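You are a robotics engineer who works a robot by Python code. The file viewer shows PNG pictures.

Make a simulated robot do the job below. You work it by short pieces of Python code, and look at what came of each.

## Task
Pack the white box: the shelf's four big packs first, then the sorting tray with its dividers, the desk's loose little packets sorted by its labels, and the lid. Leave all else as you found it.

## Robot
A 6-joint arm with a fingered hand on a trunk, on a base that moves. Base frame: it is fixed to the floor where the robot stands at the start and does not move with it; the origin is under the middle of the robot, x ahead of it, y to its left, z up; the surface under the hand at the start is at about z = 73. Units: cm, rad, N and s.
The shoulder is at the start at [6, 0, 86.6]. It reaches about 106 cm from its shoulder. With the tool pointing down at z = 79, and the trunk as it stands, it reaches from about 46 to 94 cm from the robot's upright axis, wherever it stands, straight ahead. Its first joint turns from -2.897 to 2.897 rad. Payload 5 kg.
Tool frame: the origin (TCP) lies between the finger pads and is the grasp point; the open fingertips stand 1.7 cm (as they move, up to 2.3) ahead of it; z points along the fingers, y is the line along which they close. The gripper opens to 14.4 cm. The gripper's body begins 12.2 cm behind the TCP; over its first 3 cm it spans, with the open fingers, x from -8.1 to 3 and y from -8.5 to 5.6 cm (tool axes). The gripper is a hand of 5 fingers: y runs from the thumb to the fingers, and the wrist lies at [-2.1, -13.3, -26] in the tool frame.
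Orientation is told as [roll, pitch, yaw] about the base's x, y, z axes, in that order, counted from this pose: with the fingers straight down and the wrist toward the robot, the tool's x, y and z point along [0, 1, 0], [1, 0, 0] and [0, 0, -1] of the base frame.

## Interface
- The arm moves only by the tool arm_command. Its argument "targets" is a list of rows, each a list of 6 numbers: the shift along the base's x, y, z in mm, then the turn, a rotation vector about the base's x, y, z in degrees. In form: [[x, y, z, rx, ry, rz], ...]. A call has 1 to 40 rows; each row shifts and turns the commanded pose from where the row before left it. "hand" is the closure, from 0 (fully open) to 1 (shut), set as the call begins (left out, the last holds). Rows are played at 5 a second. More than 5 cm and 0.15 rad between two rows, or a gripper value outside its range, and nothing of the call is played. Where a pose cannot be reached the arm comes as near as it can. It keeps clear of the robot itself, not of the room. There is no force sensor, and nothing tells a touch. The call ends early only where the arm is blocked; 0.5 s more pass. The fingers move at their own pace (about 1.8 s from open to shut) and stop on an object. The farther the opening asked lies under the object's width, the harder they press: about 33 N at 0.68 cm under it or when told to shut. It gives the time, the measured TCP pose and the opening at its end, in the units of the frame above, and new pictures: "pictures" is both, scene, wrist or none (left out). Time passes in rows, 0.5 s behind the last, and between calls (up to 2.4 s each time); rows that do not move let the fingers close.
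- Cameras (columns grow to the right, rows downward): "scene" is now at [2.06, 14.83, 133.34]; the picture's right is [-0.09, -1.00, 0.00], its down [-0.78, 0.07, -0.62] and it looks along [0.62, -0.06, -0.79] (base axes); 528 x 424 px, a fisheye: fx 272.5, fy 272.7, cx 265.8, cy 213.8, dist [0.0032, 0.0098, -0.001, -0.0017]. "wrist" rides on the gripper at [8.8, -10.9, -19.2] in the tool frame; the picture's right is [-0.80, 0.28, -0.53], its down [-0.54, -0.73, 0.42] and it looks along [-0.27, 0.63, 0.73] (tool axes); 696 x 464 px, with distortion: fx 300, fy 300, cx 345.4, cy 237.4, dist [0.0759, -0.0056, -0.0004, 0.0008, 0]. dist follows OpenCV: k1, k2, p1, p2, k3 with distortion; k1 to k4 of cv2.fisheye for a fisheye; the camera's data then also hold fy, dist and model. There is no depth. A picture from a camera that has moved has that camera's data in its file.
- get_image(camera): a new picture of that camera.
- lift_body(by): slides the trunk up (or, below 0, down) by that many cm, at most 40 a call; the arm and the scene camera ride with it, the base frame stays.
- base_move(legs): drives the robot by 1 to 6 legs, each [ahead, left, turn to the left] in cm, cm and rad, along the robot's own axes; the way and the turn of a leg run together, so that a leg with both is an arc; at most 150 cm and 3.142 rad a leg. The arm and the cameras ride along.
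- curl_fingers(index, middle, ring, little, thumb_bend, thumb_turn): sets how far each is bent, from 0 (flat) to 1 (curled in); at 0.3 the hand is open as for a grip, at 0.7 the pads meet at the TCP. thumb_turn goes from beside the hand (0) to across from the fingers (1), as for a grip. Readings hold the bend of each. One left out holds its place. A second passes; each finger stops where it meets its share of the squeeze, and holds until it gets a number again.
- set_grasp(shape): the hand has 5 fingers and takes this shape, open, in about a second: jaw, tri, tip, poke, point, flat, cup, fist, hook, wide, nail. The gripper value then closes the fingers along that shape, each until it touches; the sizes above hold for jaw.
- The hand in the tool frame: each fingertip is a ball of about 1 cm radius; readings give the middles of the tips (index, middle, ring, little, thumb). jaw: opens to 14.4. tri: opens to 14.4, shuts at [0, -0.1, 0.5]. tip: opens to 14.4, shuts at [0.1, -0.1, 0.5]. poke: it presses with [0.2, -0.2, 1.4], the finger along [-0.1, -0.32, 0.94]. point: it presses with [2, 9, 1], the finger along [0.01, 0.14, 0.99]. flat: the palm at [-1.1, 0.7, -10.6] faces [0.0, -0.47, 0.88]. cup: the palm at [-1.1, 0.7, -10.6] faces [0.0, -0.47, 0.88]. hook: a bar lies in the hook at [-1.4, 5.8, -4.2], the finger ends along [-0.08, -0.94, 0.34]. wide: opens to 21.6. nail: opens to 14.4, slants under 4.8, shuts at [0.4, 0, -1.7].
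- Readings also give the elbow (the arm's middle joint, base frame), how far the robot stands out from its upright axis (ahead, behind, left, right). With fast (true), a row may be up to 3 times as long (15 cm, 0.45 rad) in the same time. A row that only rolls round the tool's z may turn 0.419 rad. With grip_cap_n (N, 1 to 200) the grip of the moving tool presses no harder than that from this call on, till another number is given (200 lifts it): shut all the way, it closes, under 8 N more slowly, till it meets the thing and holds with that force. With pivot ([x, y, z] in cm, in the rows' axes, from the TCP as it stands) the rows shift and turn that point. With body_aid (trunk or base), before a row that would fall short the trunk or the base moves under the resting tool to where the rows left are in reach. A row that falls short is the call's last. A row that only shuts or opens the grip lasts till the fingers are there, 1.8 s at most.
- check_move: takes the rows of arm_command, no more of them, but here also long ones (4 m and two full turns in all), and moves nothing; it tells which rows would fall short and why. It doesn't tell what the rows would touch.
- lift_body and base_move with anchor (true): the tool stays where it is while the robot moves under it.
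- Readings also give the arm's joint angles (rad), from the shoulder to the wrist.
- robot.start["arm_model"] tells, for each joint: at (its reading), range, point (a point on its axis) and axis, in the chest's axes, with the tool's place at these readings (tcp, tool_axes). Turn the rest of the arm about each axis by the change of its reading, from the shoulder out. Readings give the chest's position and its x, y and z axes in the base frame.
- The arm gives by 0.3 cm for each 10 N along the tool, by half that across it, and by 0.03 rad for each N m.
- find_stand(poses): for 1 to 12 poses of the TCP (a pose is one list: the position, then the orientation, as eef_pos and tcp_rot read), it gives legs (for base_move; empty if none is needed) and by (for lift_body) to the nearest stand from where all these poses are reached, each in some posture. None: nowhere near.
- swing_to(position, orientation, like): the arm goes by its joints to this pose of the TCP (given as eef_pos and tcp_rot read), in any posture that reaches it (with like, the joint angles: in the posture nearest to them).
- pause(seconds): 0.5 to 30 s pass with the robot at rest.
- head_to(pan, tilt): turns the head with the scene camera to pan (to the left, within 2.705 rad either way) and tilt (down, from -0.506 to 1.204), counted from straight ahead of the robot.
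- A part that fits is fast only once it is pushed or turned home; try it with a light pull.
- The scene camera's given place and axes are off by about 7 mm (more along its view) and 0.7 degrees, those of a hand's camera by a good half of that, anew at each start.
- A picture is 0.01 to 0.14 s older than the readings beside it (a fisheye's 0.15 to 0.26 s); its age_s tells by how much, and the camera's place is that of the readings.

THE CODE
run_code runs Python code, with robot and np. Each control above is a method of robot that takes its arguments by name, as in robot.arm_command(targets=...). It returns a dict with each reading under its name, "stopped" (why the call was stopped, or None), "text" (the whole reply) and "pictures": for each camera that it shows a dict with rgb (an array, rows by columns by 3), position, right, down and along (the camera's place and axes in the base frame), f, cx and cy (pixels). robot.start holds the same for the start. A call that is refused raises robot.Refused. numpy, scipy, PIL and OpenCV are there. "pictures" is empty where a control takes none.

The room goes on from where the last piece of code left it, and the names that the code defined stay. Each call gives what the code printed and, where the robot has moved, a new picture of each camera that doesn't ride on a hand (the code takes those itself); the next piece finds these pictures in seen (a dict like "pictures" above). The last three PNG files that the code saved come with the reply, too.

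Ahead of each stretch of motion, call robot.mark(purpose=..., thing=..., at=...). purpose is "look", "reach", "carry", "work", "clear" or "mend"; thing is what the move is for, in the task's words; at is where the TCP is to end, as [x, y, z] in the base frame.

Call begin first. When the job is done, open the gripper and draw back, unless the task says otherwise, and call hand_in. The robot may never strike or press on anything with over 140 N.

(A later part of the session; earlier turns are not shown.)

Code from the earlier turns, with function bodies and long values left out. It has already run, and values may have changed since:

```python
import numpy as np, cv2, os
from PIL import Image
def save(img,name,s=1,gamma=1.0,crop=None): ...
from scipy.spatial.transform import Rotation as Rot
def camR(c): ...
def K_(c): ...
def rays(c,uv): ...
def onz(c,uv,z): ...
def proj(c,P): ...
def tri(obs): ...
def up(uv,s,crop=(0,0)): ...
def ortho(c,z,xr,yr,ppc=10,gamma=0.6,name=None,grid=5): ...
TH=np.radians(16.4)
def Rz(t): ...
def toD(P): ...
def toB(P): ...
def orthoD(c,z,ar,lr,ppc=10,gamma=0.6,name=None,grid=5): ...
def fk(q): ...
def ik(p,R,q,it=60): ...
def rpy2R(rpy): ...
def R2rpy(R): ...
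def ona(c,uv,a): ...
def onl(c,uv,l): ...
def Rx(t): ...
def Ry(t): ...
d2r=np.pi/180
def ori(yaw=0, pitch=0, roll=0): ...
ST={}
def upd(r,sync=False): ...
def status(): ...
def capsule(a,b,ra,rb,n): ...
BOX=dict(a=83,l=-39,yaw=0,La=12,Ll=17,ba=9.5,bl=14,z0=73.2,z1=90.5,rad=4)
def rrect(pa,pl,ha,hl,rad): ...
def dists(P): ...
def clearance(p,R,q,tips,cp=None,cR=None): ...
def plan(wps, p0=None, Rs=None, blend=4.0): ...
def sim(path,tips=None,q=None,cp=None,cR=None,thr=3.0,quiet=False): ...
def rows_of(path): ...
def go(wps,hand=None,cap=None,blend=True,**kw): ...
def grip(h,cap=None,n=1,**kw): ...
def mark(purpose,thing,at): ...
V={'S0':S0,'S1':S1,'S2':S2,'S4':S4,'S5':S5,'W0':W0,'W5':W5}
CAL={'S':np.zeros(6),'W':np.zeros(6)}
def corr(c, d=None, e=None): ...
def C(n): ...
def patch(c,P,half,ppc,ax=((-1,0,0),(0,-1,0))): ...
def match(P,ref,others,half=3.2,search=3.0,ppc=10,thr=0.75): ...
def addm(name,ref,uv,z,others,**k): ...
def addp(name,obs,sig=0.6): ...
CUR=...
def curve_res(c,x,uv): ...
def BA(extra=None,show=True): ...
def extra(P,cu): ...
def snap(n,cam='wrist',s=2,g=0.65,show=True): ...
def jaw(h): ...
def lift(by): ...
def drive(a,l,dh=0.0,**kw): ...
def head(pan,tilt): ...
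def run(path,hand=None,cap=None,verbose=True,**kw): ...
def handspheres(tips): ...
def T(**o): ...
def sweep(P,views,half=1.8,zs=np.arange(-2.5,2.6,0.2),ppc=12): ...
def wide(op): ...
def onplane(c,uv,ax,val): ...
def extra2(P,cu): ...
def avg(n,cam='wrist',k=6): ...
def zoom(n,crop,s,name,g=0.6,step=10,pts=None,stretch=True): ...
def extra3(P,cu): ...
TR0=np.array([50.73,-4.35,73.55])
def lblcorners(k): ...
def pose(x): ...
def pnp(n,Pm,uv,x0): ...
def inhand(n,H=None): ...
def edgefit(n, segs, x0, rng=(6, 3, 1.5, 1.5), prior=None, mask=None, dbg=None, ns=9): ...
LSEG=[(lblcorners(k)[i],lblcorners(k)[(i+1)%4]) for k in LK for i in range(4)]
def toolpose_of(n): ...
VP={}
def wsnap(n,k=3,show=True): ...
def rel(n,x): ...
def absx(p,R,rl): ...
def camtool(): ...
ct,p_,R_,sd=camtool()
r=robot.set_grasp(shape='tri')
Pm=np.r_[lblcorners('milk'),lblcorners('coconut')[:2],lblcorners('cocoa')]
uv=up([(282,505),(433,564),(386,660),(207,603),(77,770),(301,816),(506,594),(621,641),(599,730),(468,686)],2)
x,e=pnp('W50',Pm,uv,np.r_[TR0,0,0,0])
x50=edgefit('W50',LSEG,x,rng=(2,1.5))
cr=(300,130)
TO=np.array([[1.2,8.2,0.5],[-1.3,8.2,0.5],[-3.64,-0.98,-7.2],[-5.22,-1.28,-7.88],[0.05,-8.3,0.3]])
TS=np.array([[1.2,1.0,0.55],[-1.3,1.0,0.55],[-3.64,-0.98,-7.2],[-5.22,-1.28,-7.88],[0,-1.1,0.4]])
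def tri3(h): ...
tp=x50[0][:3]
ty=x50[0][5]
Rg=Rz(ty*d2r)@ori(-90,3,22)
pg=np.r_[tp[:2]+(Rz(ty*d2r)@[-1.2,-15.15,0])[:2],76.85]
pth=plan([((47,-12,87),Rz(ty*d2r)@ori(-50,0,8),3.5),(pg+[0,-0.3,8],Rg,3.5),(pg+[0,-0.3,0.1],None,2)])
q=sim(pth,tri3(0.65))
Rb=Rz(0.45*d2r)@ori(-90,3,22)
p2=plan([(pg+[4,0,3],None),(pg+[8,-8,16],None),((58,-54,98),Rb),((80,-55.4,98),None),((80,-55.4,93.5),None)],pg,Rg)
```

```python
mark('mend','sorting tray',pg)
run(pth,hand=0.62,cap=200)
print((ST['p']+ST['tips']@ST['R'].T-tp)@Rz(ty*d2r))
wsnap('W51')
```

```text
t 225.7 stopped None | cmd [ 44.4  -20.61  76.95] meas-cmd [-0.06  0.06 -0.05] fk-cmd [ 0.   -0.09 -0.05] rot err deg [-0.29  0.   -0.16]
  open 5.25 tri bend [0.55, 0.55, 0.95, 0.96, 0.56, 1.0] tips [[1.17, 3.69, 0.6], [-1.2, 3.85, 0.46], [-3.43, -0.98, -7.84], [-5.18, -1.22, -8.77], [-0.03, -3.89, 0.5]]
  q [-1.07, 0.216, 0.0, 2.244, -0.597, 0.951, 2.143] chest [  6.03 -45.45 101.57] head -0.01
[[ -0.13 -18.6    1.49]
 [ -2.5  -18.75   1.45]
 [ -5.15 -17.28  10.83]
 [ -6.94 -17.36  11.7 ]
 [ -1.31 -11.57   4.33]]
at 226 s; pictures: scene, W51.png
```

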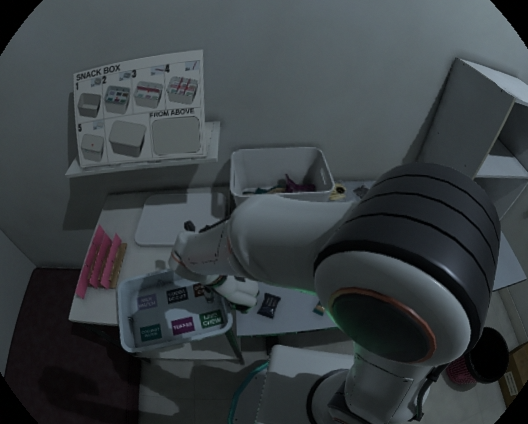

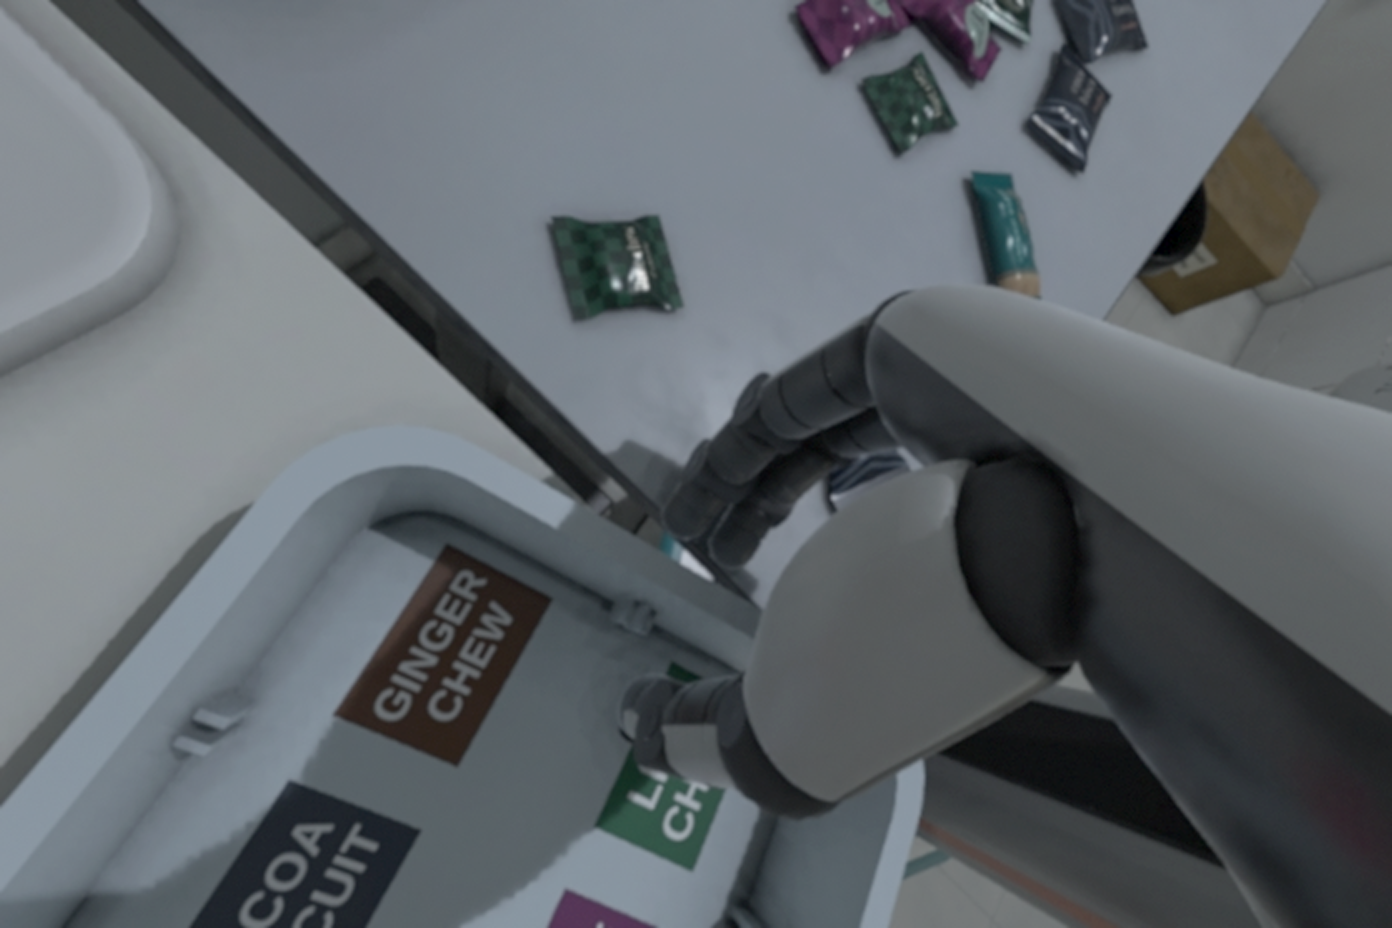

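```python
x51=edgefit('W51',LSEG,x50[0],rng=(6,3,2,1.5)); print(x51)
run([(pg+[0,0,-0.1],Rg)]*5,hand=1.0,cap=200)
wsnap('W52',show=False)
x52=edgefit('W52',LSEG,x51[0],rng=(10,6,3,2,1.5),dbg='a.png'); print(x52)
print((ST['p']+ST['tips']@ST['R'].T-x52[0][:3])@pose(x52[0])[1])
```

```text
(array([42.19, -5.27, 73.48, -0.42, -0.23, 13.47]), 84, 86, 0.14111697241919313)
t 227.2 stopped None | cmd [ 44.4  -20.31  76.75] meas-cmd [ 0.12  0.07 -0.04] fk-cmd [ 0.08 -0.06  0.03] rot err deg [-0.34 -0.06 -0.07]
  open 1.29 tri bend [0.65, 0.66, 0.95, 0.96, 0.67, 1.0] tips [[1.22, 1.78, 0.61], [-1.27, 1.79, 0.54], [-3.43, -0.98, -7.84], [-5.18, -1.22, -8.77], [-0.02, -1.83, 0.52]]
  q [-1.075, 0.225, 0.0, 2.236, -0.597, 0.951, 2.15] chest [  6.03 -45.45 101.58] head -0.01
(array([42.26, -5.44, 73.69, -0.37, -0.4 , 13.5 ]), 91, 91, 0.12949567645686988)
[[ -0.   -16.39   1.74]
 [ -2.49 -16.38   1.7 ]
 [ -5.03 -16.91  10.41]
 [ -6.82 -17.01  11.28]
 [ -1.24 -13.05   3.13]]
at 227 s; pictures: scene, a.png
```

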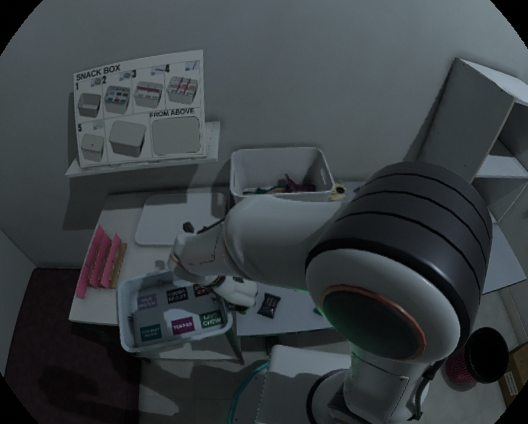

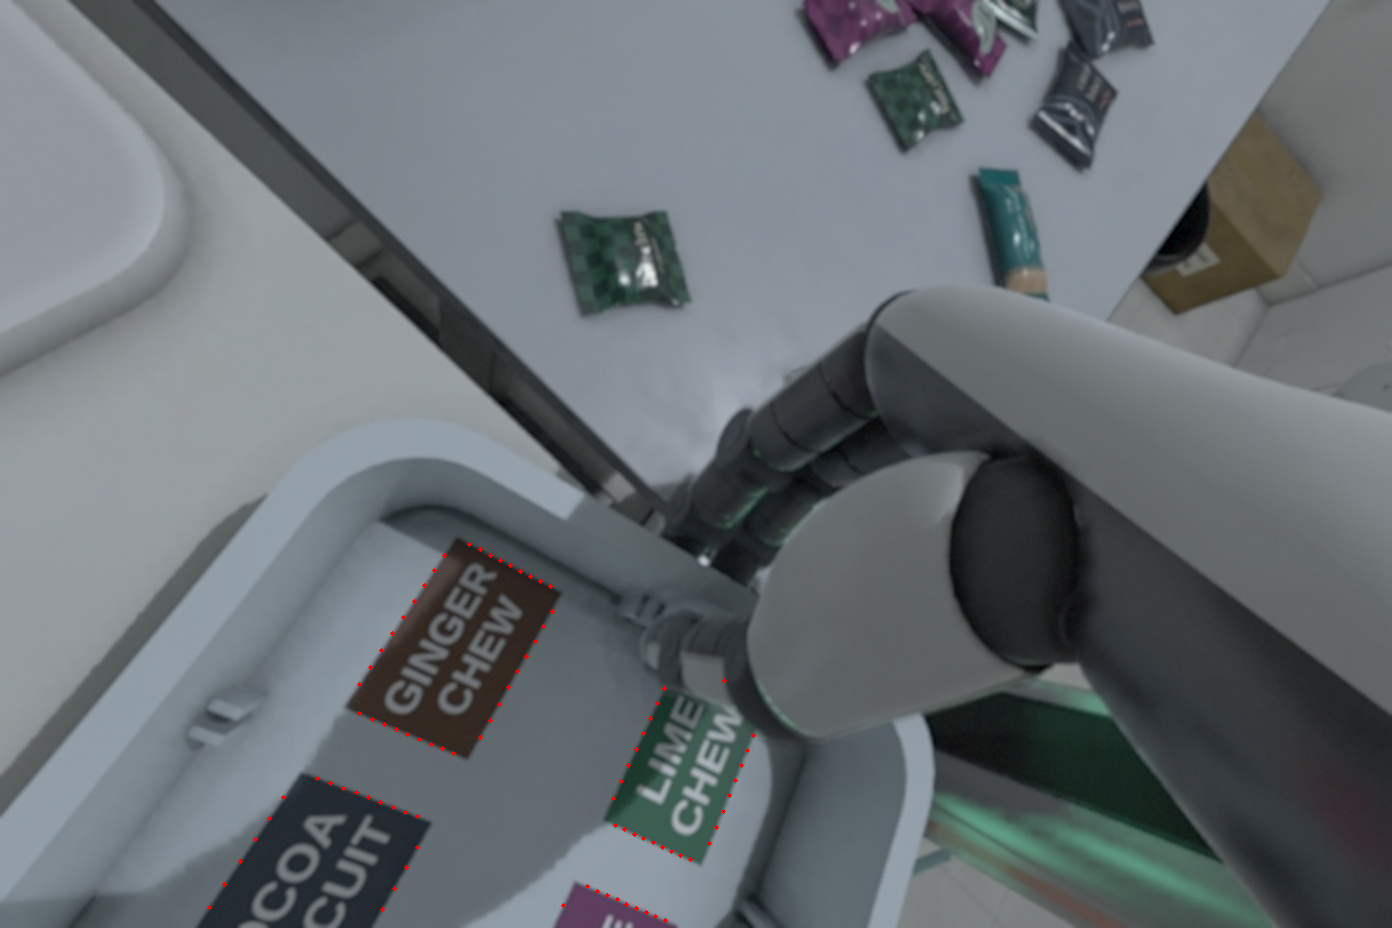

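```python
rl=rel('W52',x52[0])
mark('carry','sorting tray',(80,-55.4,93.5))
Rg2=Rz(8*d2r)@ori(-90,3,22)
run(plan([(pg+[2,0,0.3],None,1.2),(pg+[6,0.3,1.2],Rg2,1.5),(pg+[7,0.3,4],None,1.2)]),hand=1.0)
wsnap('W53',show=False)
x53=edgefit('W53',LSEG,absx(*VP['W53'],rl),rng=(14,10,6,3,2,1.5),dbg='a.png'); print(x53)
print((ST['p']+ST['tips']@ST['R'].T-x53[0][:3])@pose(x53[0])[1])
```

```text
t 230.3 stopped None | cmd [ 51.4  -20.01  80.85] meas-cmd [ 0.18  0.02 -0.05] fk-cmd [ 0.09 -0.04  0.01] rot err deg [-0.38 -0.14 -0.27]
  open 0.01 tri bend [0.7, 0.7, 1.0, 1.0, 0.7, 1.0] tips [[1.05, 0.78, 0.55], [-1.11, 1.05, 0.51], [-3.53, -0.64, -9.3], [-5.23, -0.79, -10.01], [-0.09, -0.96, 0.49]]
  q [-0.977, 0.276, 0.0, 2.032, -0.613, 1.127, 2.033] chest [  6.05 -45.45 101.57] head -0.01
(array([49.38, -5.18, 76.57, -4.16,  0.25, 12.6 ]), 90, 91, 0.12923789286668563)
[[ -0.1  -15.79   2.36]
 [ -2.26 -15.81   2.16]
 [ -5.48 -18.22  11.58]
 [ -7.23 -18.21  12.19]
 [ -1.1  -14.13   3.11]]
at 230 s; pictures: scene, a.png
```

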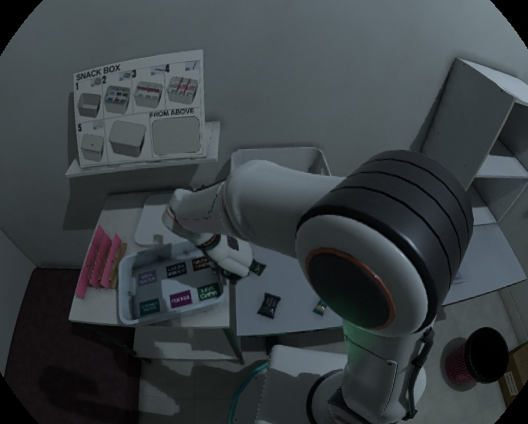

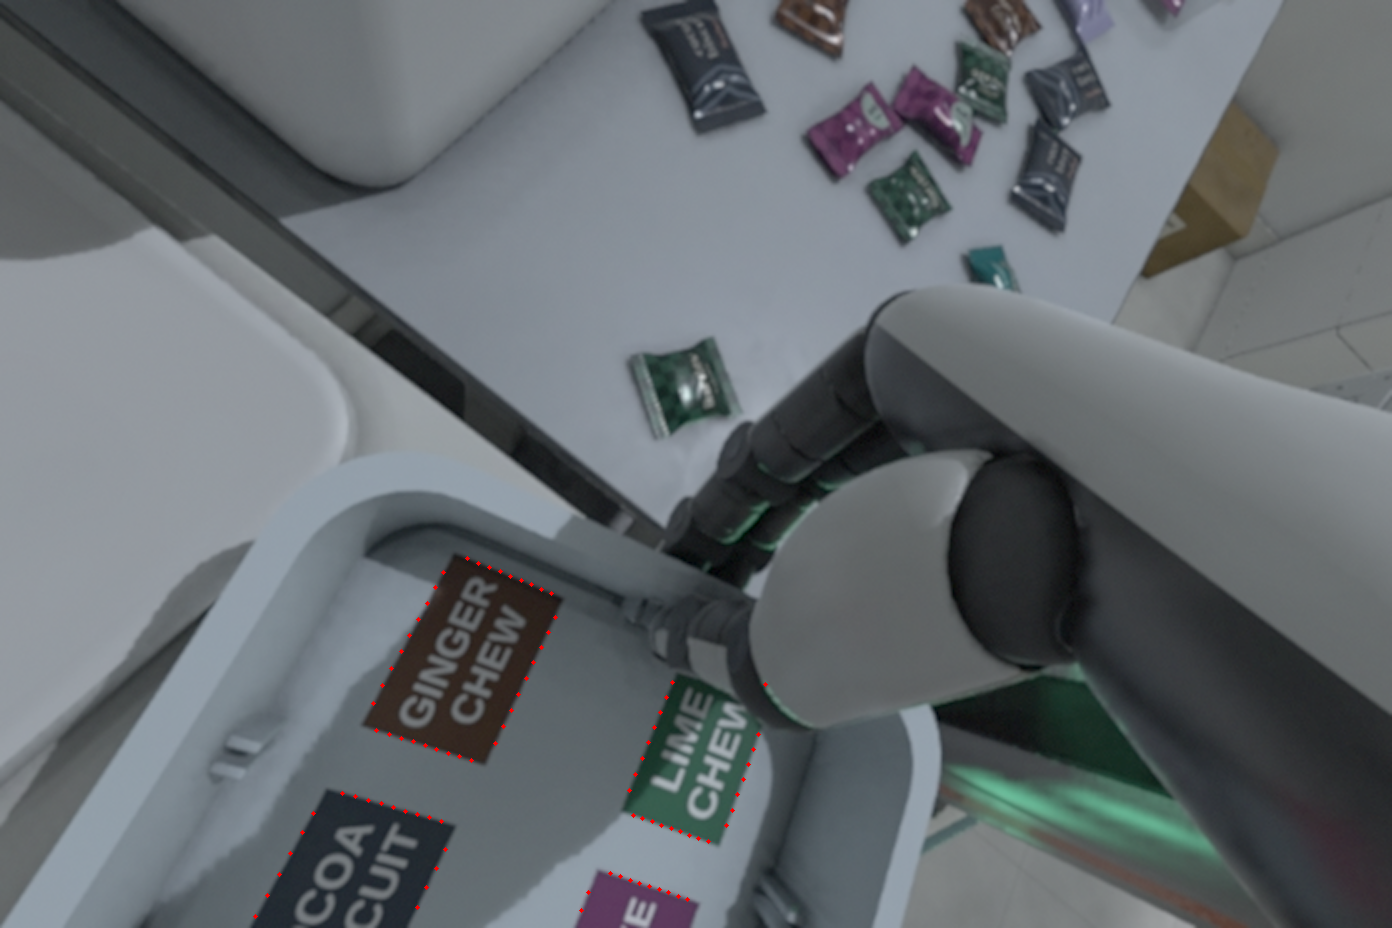

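```python
wsnap('W54',show=False)
x54=edgefit('W54',LSEG,x53[0],rng=(3,2,1.5)); print(x54)
rl=rel('W54',x54[0])
def toolfor(x,rl):
    po,Ro=pose(x); R=Ro@rl[1].T; return po-R@rl[0],R
w=[toolfor([50,-7,86,-2,0,8],rl),toolfor([52,-22,96,-2,0,3],rl),toolfor([62,-40.3,96,-2,0,0.45],rl)]
pth=plan([(p,R,3) for p,R in w]); sim(pth)
run(pth)
wsnap('W55',show=False)
x55=edgefit('W55',LSEG,absx(*VP['W55'],rl),rng=(10,6,3,2,1.5),dbg='a.png'); print(x55)
snap('S55','scene');
```

```text
(array([49.38, -5.18, 76.58, -4.13,  0.24, 12.6 ]), 90, 91, 0.1334650129612029)
rows 18 ikerr 0.00 qend [-0.15  0.05  1.82 -0.66  1.45  1.2 ] margin [1.89 1.3  0.5  2.17 1.32 0.97] maxdq 0.07 min|q6| 1.13
   close: []
t 234.6 stopped None | cmd [ 60.99 -55.4   99.67] meas-cmd [ 0.2   0.1  -0.26] fk-cmd [ 0.12  0.05 -0.18] rot err deg [-0.03  0.36 -0.35]
  open 0.01 tri bend [0.7, 0.7, 1.0, 1.0, 0.7, 1.0] tips [[1.39, 0.79, 0.58], [-1.39, 0.86, 0.46], [-3.53, -0.64, -9.3], [-5.23, -0.79, -10.01], [0.16, -0.97, 0.35]]
  q [-0.159, 0.052, 0.0, 1.81, -0.665, 1.456, 1.21] chest [  6.07 -45.49 101.42] head -0.01
(array([ 63.59, -40.43,  95.83,  -2.04,   0.7 ,  -4.03]), 94, 94, 0.12151961905907376)
at 235 s; pictures: scene, a.png, S55.png
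```

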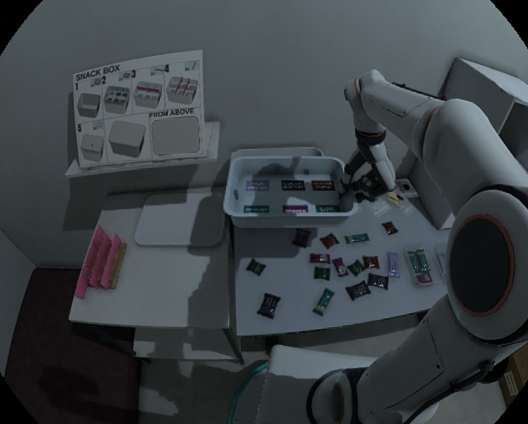

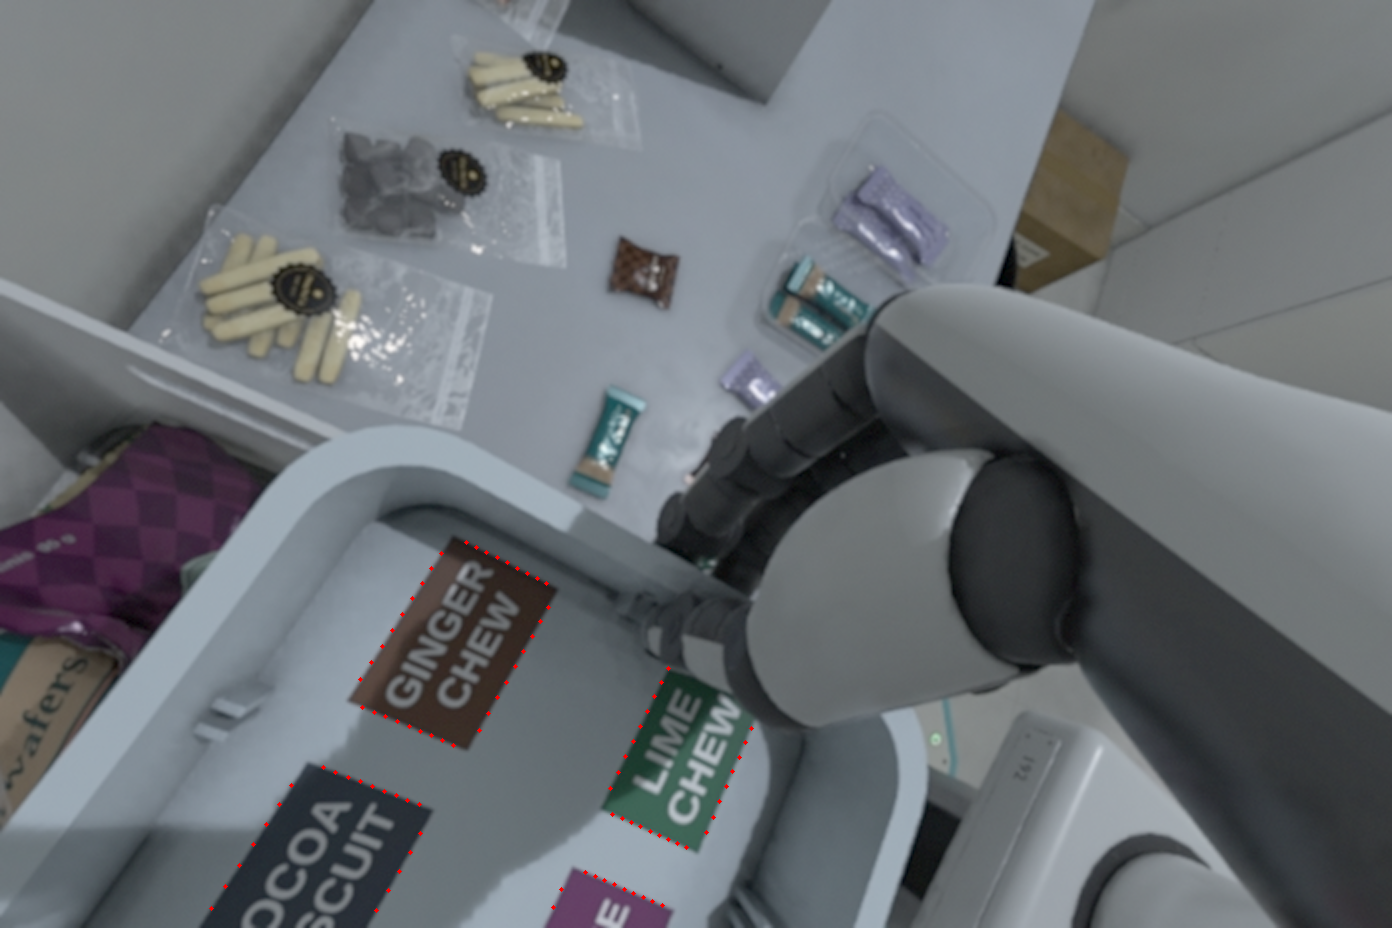

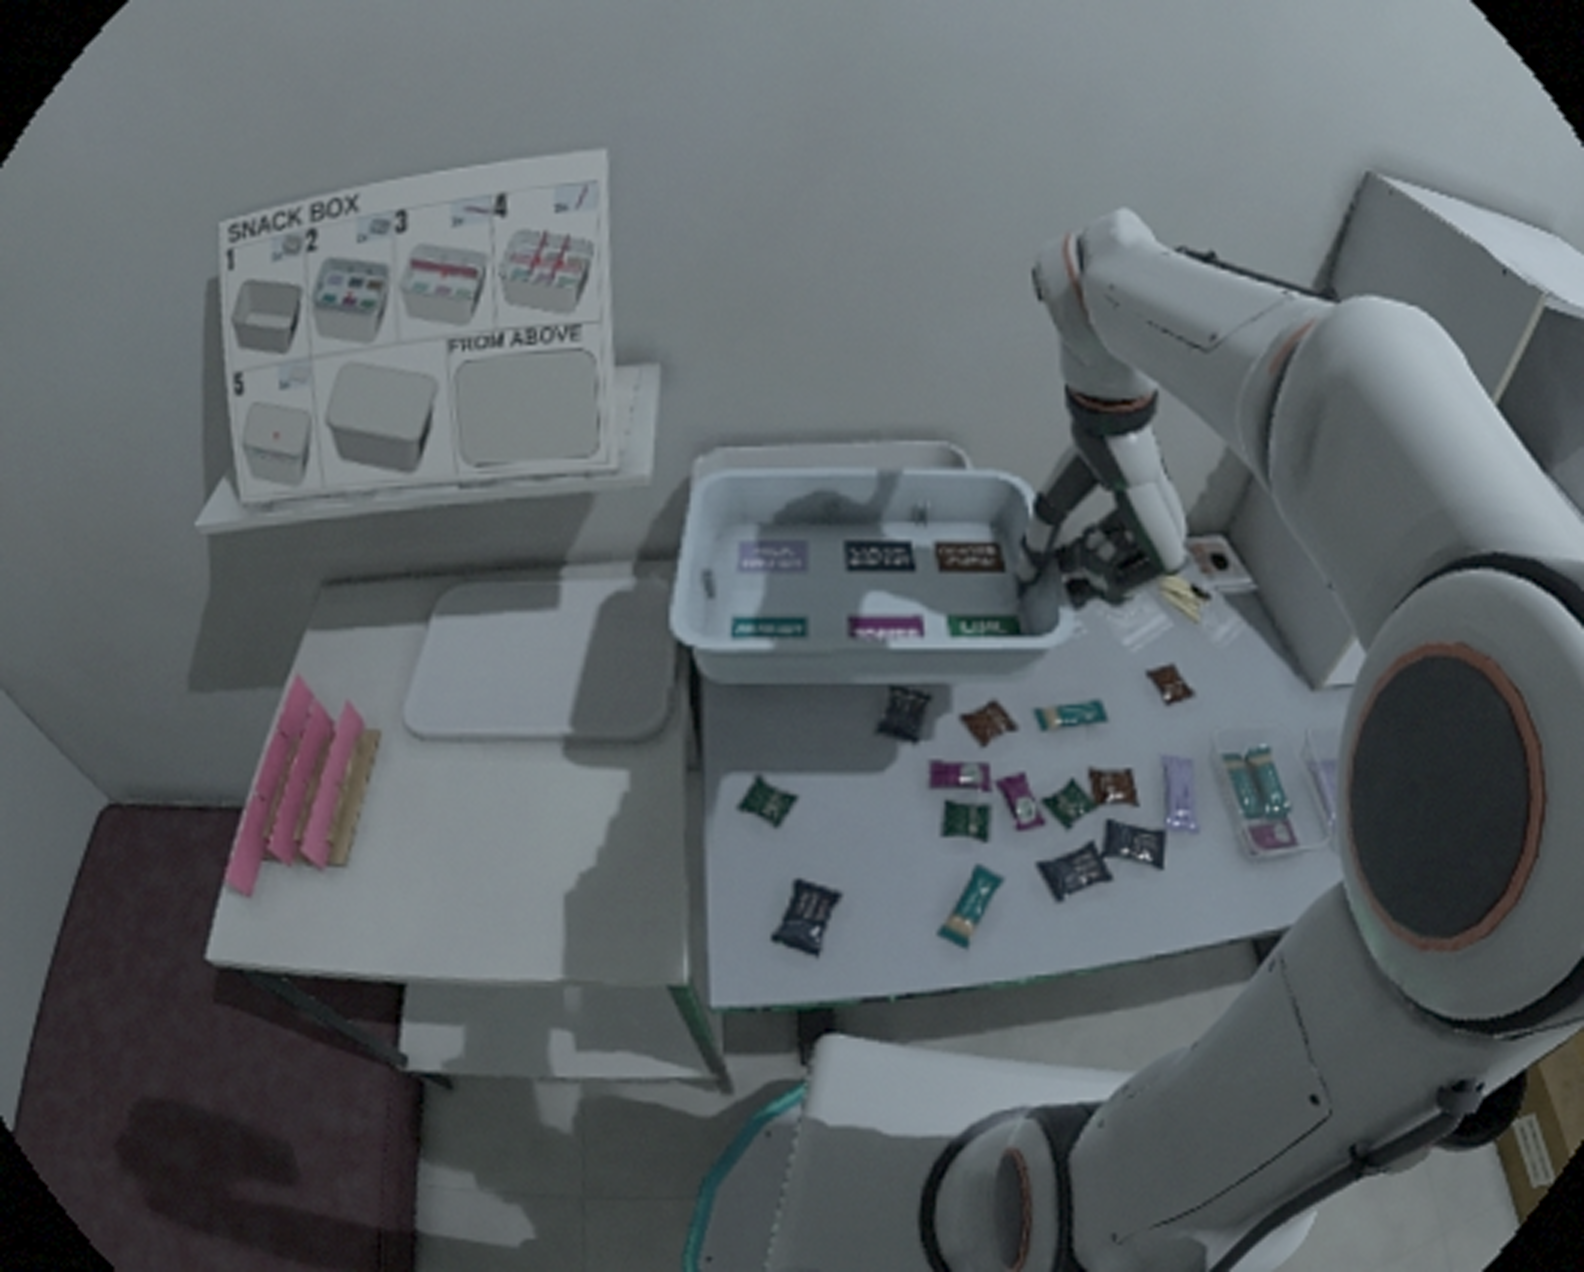

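```python
def rrpts(x,n=120):
    a,l,yaw,ha,hl,rad,z=x; out=[]
    for sa,sl,t0 in [(1,1,0),(-1,1,90),(-1,-1,180),(1,-1,270)]:
        for t in np.linspace(t0,t0+90,7): out.append([sa*(ha-rad)+rad*np.cos(t*d2r),sl*(hl-rad)+rad*np.sin(t*d2r),0])
    out=np.array(out+[out[0]]); o=[]
    for A,B in zip(out[:-1],out[1:]):
        k=max(1,int(np.linalg.norm(B-A)/1.0))
        o+=[A+(B-A)*i/k for i in range(k)]
    return np.array(o)@Rz(yaw*d2r).T+[a,l,z]
bx=CUR['boxrim']['x']
a=zoom('S45',(220,135,345,235),7,None,pts=proj(C('S45'),rrpts(bx))); b=zoom('W44',(0,130,400,464),3,None,pts=proj(C('W44'),rrpts(bx)))
Image.fromarray(a).save('b.png'); Image.fromarray(b).save('c.png')
wsnap('W56',show=False); x56=edgefit('W56',LSEG,x55[0],rng=(3,2,1.5)); print(x56)
rl=rel('W56',x56[0])
w=[toolfor([76,-40.3,95,-2,0,0.45],rl),toolfor([80.2,-40.25,93.6,-2,0,0.45],rl)]
pth=plan([(w[0][0],w[0][1],2.5),(w[1][0],w[1][1],1.5)]); sim(pth)
run(pth)
wsnap('W57',show=False)
x57=edgefit('W57',LSEG,absx(*VP['W57'],rl),rng=(10,6,3,2,1.5),dbg='a.png'); print(x57)
```

```text
(array([ 63.59, -40.43,  95.83,  -2.06,   0.7 ,  -4.03]), 94, 94, 0.11479383207043795)
rows 11 ikerr 0.00 qend [-0.19  0.57  1.17 -0.7   1.59  1.08] margin [2.67 1.49 0.76 2.16 1.28 1.79] maxdq 0.09 min|q6| 1.45
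   close: []
t 237.2 stopped None | cmd [ 78.93 -55.26  97.14] meas-cmd [ 0.25  0.02 -0.16] fk-cmd [ 0.2   0.08 -0.13] rot err deg [-0.03  0.1  -0.02]
  open 0.01 tri bend [0.7, 0.7, 1.0, 1.0, 0.7, 1.0] tips [[1.25, 0.8, 0.45], [-1.23, 1.0, 0.51], [-3.53, -0.64, -9.3], [-5.23, -0.79, -10.01], [0.02, -1.02, 0.36]]
  q [-0.192, 0.578, 0.0, 1.159, -0.705, 1.59, 1.082] chest [  6.13 -45.43 101.51] head -0.01
(array([ 80.28, -40.19,  93.41,  -1.72,  -0.63,   0.96]), 93, 93, 0.11113891336353765)
at 237 s; pictures: scene, b.png, c.png, a.png
```

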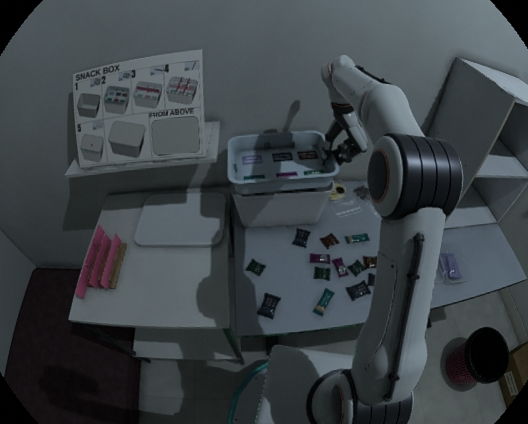

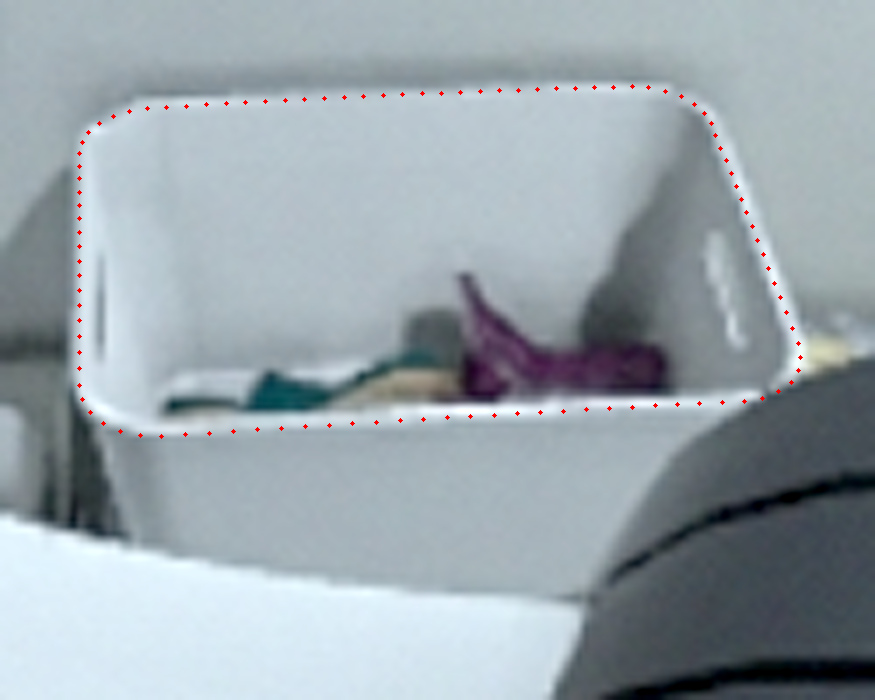

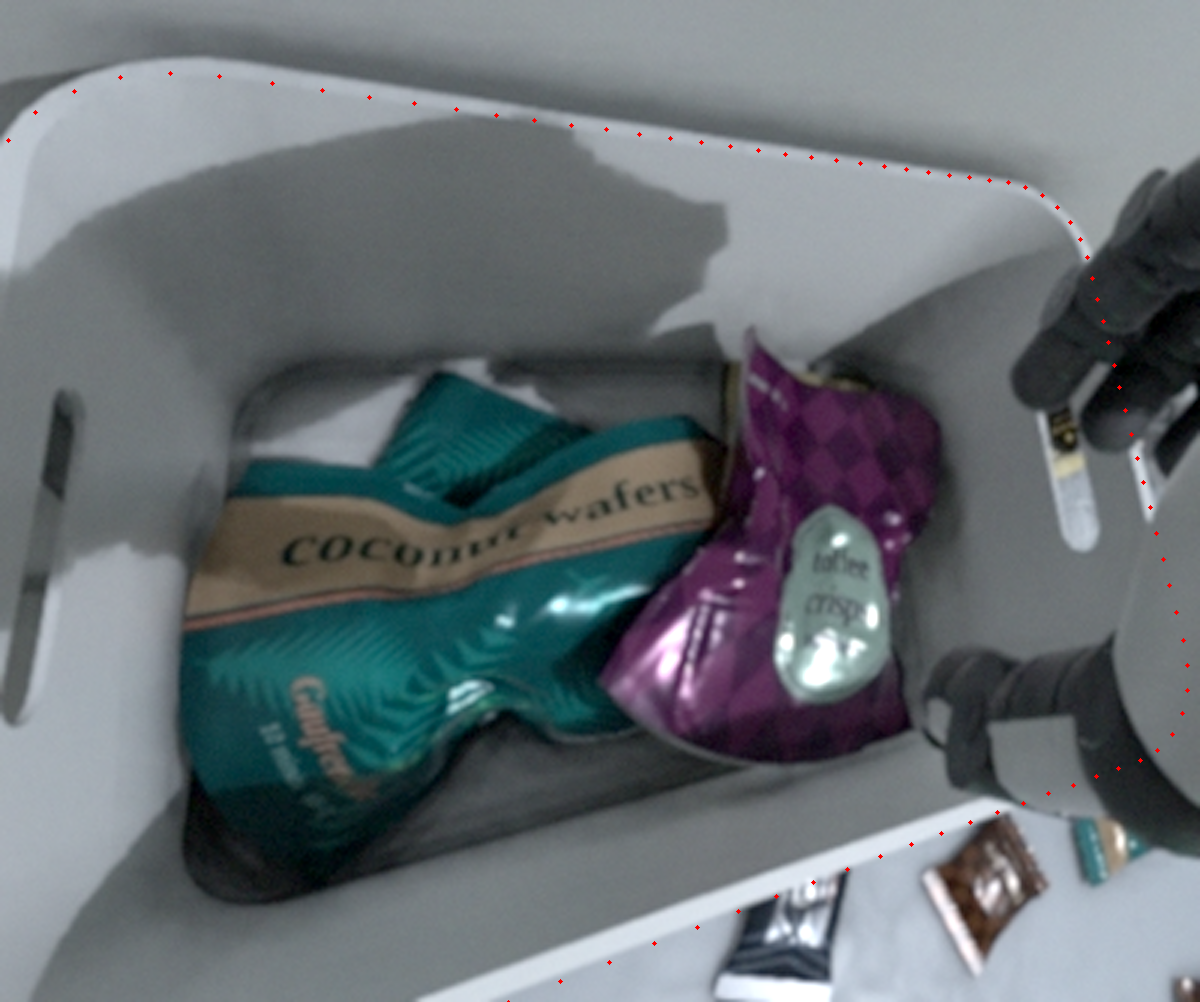

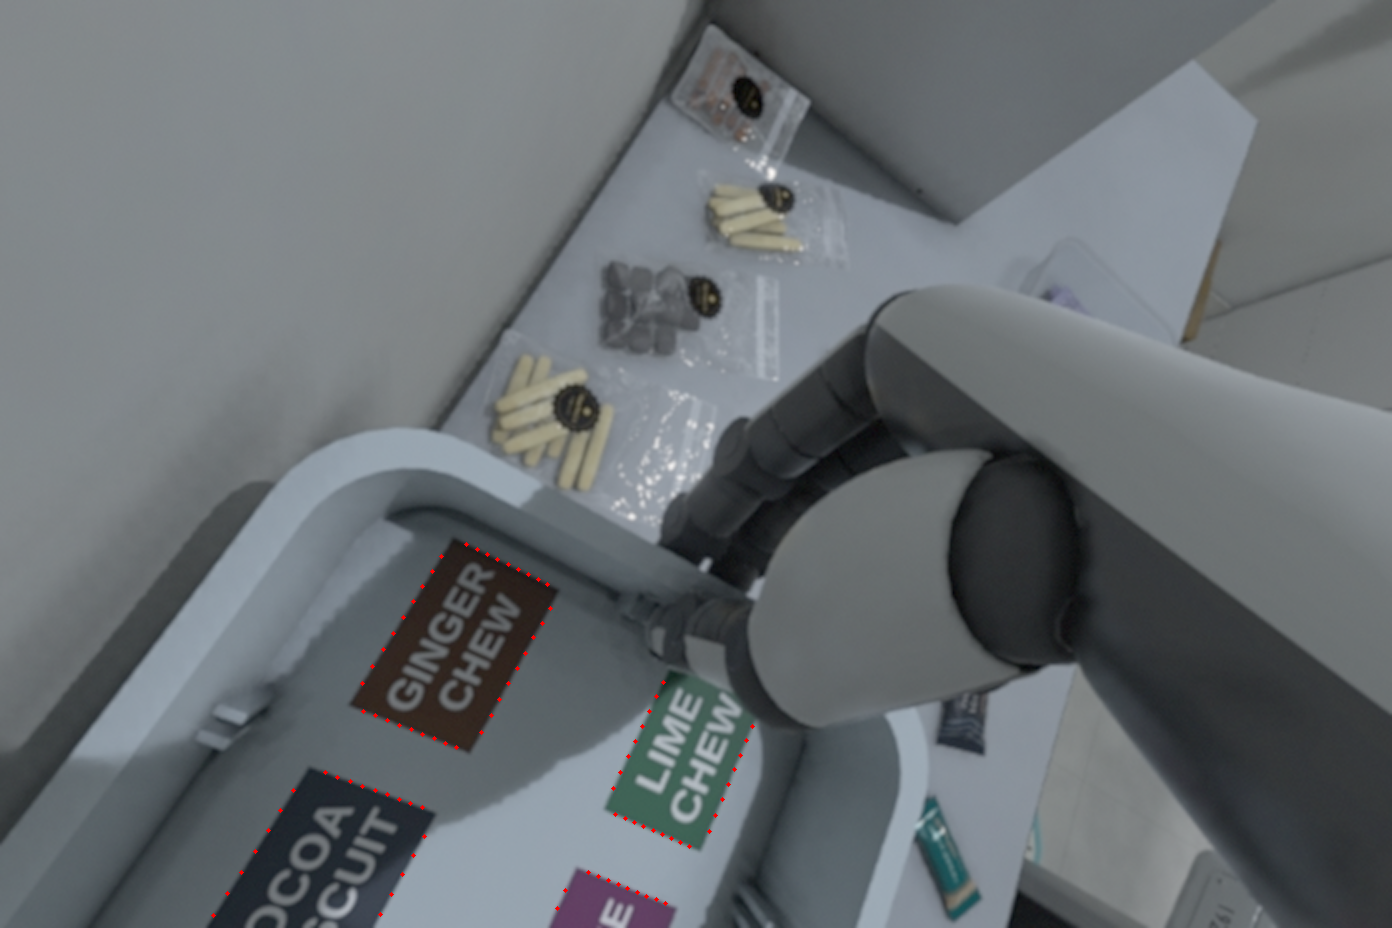

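```python
im=np.hstack([ortho(C(n),91.4,(66,96),(-60,-20),17,gamma=0.8,grid=2) for n in ['W44','W34']])
im2=np.hstack([ortho(C(n),91.4,(66,96),(-60,-20),17,gamma=0.8,grid=2) for n in ['W41','W12']])
im=np.vstack([im,im2]).astype(float); im=((im-50)*2.2).clip(0,255).astype(np.uint8); Image.fromarray(im).save('a.png')
```

```text
at 237 s; pictures: a.png
```

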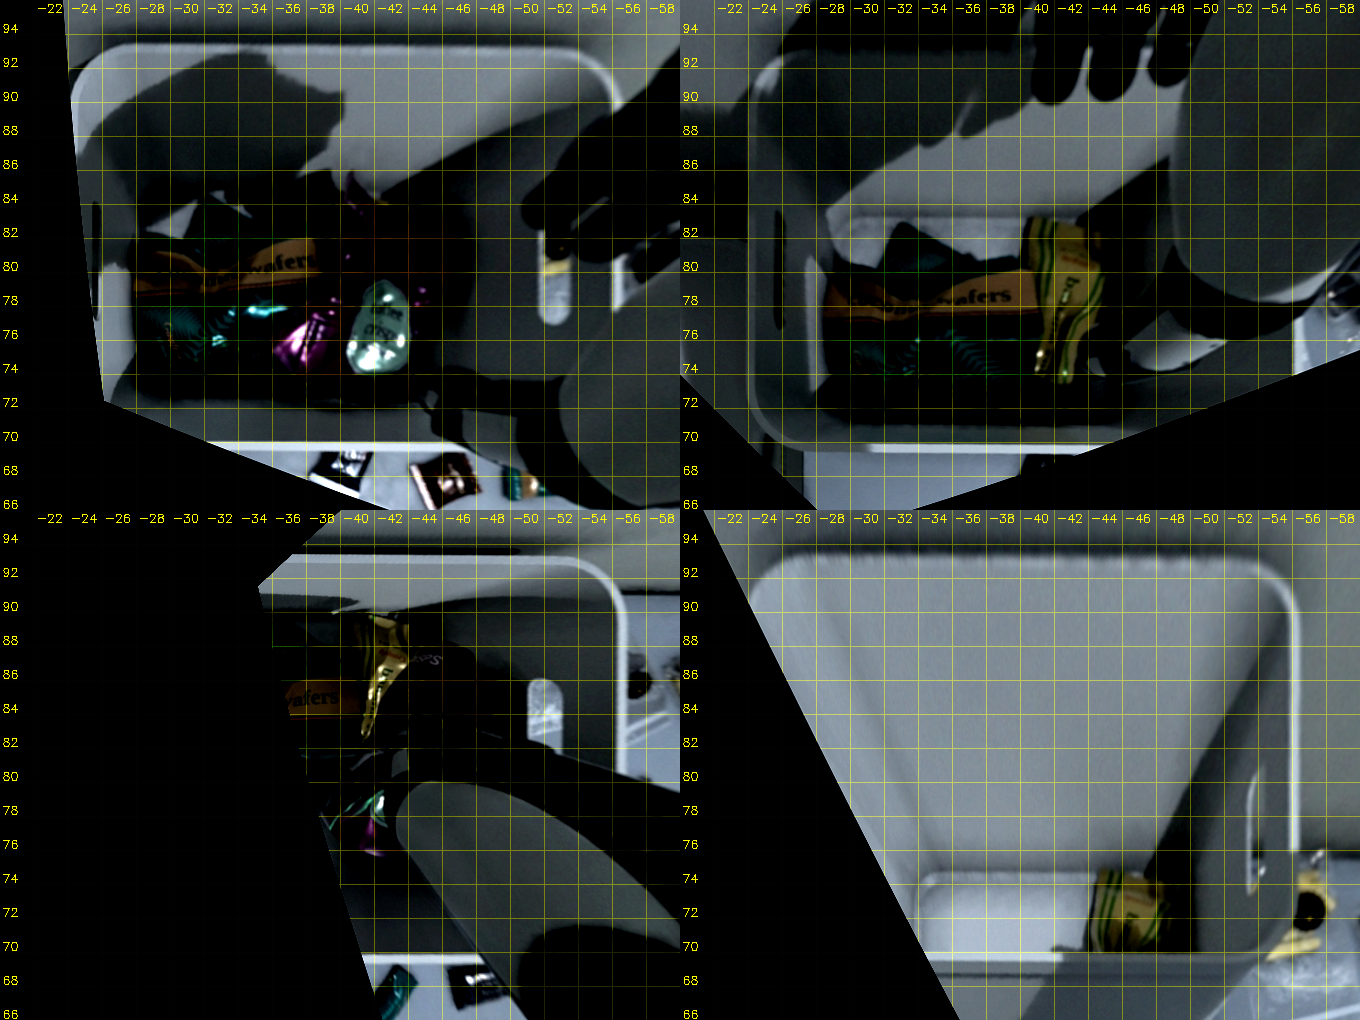

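```python
BOX.update(a=81.38,l=-40.38,yaw=-0.35,La=12.1,Ll=16.4)
wsnap('W58',show=False); x58=edgefit('W58',LSEG,x57[0],rng=(3,2,1.5)); print(x58)
rl=rel('W58',x58[0]); off=ST['p']-ST['pc']; print('offset',off)
def tf(x): 
    p,R=toolfor(x,rl); return p-off*0.7,R
w=[tf([81.35,-40.6,92.6,-3,0,-0.35]),tf([81.35,-40.8,90.0,-5,0,-0.35])]
pth=plan([(p,R,1.0) for p,R in w]); sim(pth)
run(pth)
wsnap('W59',show=False)
x59=edgefit('W59',LSEG,absx(*VP['W59'],rl),rng=(10,6,3,2,1.5),dbg='a.png'); print(x59)
snap('S59','scene',show=False); zoom('S59',(210,110,370,235),8,'b.png');
```

```text
(array([ 80.28, -40.19,  93.4 ,  -1.75,  -0.63,   0.96]), 93, 93, 0.10379983154949664)
offset [ 0.25  0.02 -0.16]
rows 5 ikerr 0.00 qend [-0.21  0.62  1.16 -0.76  1.56  1.16] margin [2.65 1.44 1.1  2.11 1.26 1.84] maxdq 0.02 min|q6| 1.56
   close: [((1.0, 4), ('box', 'tip1')), ((1.2, 4), ('box', 'tip0')), ((1.8, 4), ('box', 'f1')), ((2.0, 4), ('box', 'f0')), ((2.4, 4), ('box', 'tip4'))]
t 238.6 stopped None | cmd [ 79.76 -55.61  94.55] meas-cmd [ 0.34  0.01 -0.1 ] fk-cmd [ 0.12 -0.08  0.  ] rot err deg [-0.07  0.16 -0.11]
  open 0.01 tri bend [0.7, 0.7, 1.0, 1.0, 0.7, 1.0] tips [[1.24, 0.82, 0.51], [-1.34, 1.04, 0.52], [-3.53, -0.64, -9.3], [-5.23, -0.79, -10.01], [0.02, -1.02, 0.36]]
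  q [-0.213, 0.621, 0.0, 1.154, -0.761, 1.569, 1.155] chest [  6.14 -45.44 101.5 ] head -0.01
(array([ 81.15, -40.94,  90.02,  -5.08,   0.18,   0.14]), 93, 93, 0.11653402675639386)
at 239 s; pictures: scene, a.png, b.png
```

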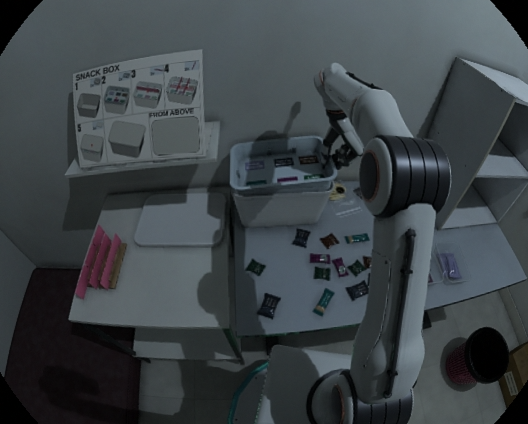

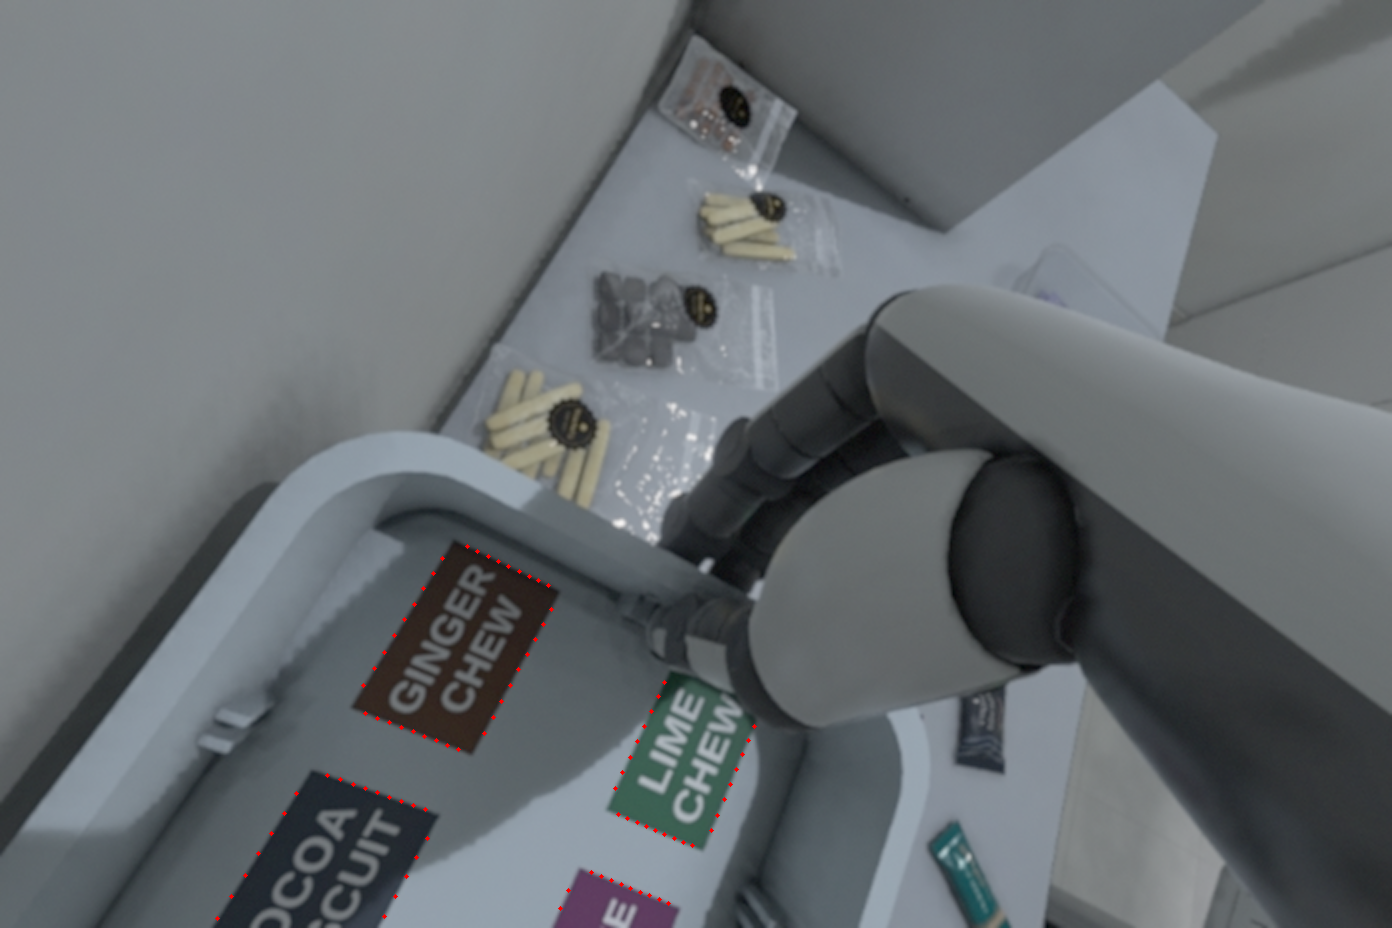

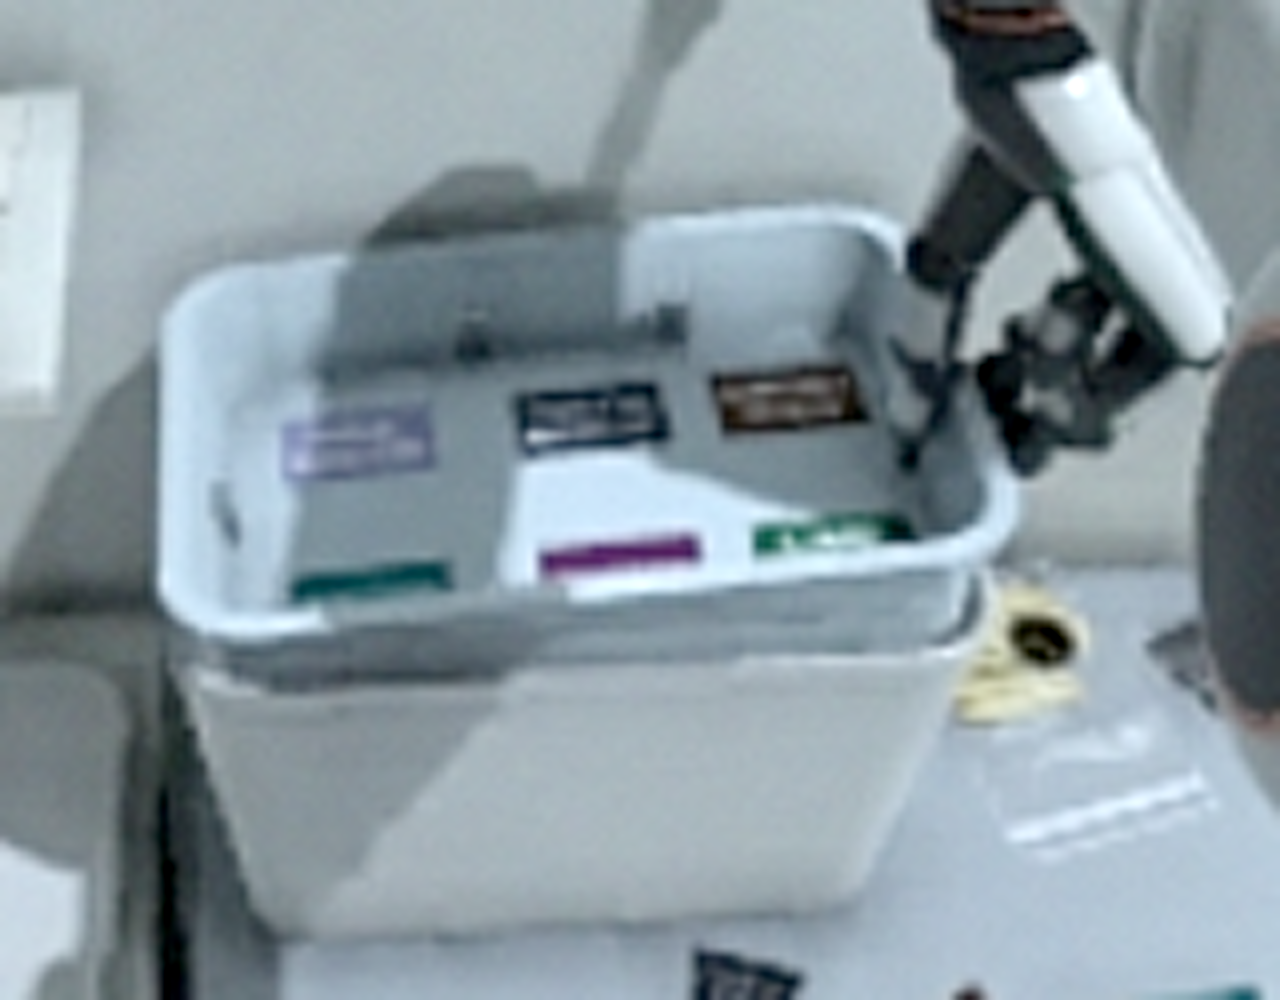

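```python
import inspect
status()
print(x59)
```

```text
t 238.6 stopped None | cmd [ 79.76 -55.61  94.55] meas-cmd [ 0.34  0.01 -0.1 ] fk-cmd [ 0.12 -0.08  0.  ] rot err deg [-0.07  0.16 -0.11]
  open 0.01 tri bend [0.7, 0.7, 1.0, 1.0, 0.7, 1.0] tips [[1.24, 0.82, 0.51], [-1.34, 1.04, 0.52], [-3.53, -0.64, -9.3], [-5.23, -0.79, -10.01], [0.02, -1.02, 0.36]]
  q [-0.213, 0.621, 0.0, 1.154, -0.761, 1.569, 1.155] chest [  6.14 -45.44 101.5 ] head -0.01
(array([ 81.15, -40.94,  90.02,  -5.08,   0.18,   0.14]), 93, 93, 0.11653402675639386)
at 239 s; pictures: none, as the robot has not moved
```

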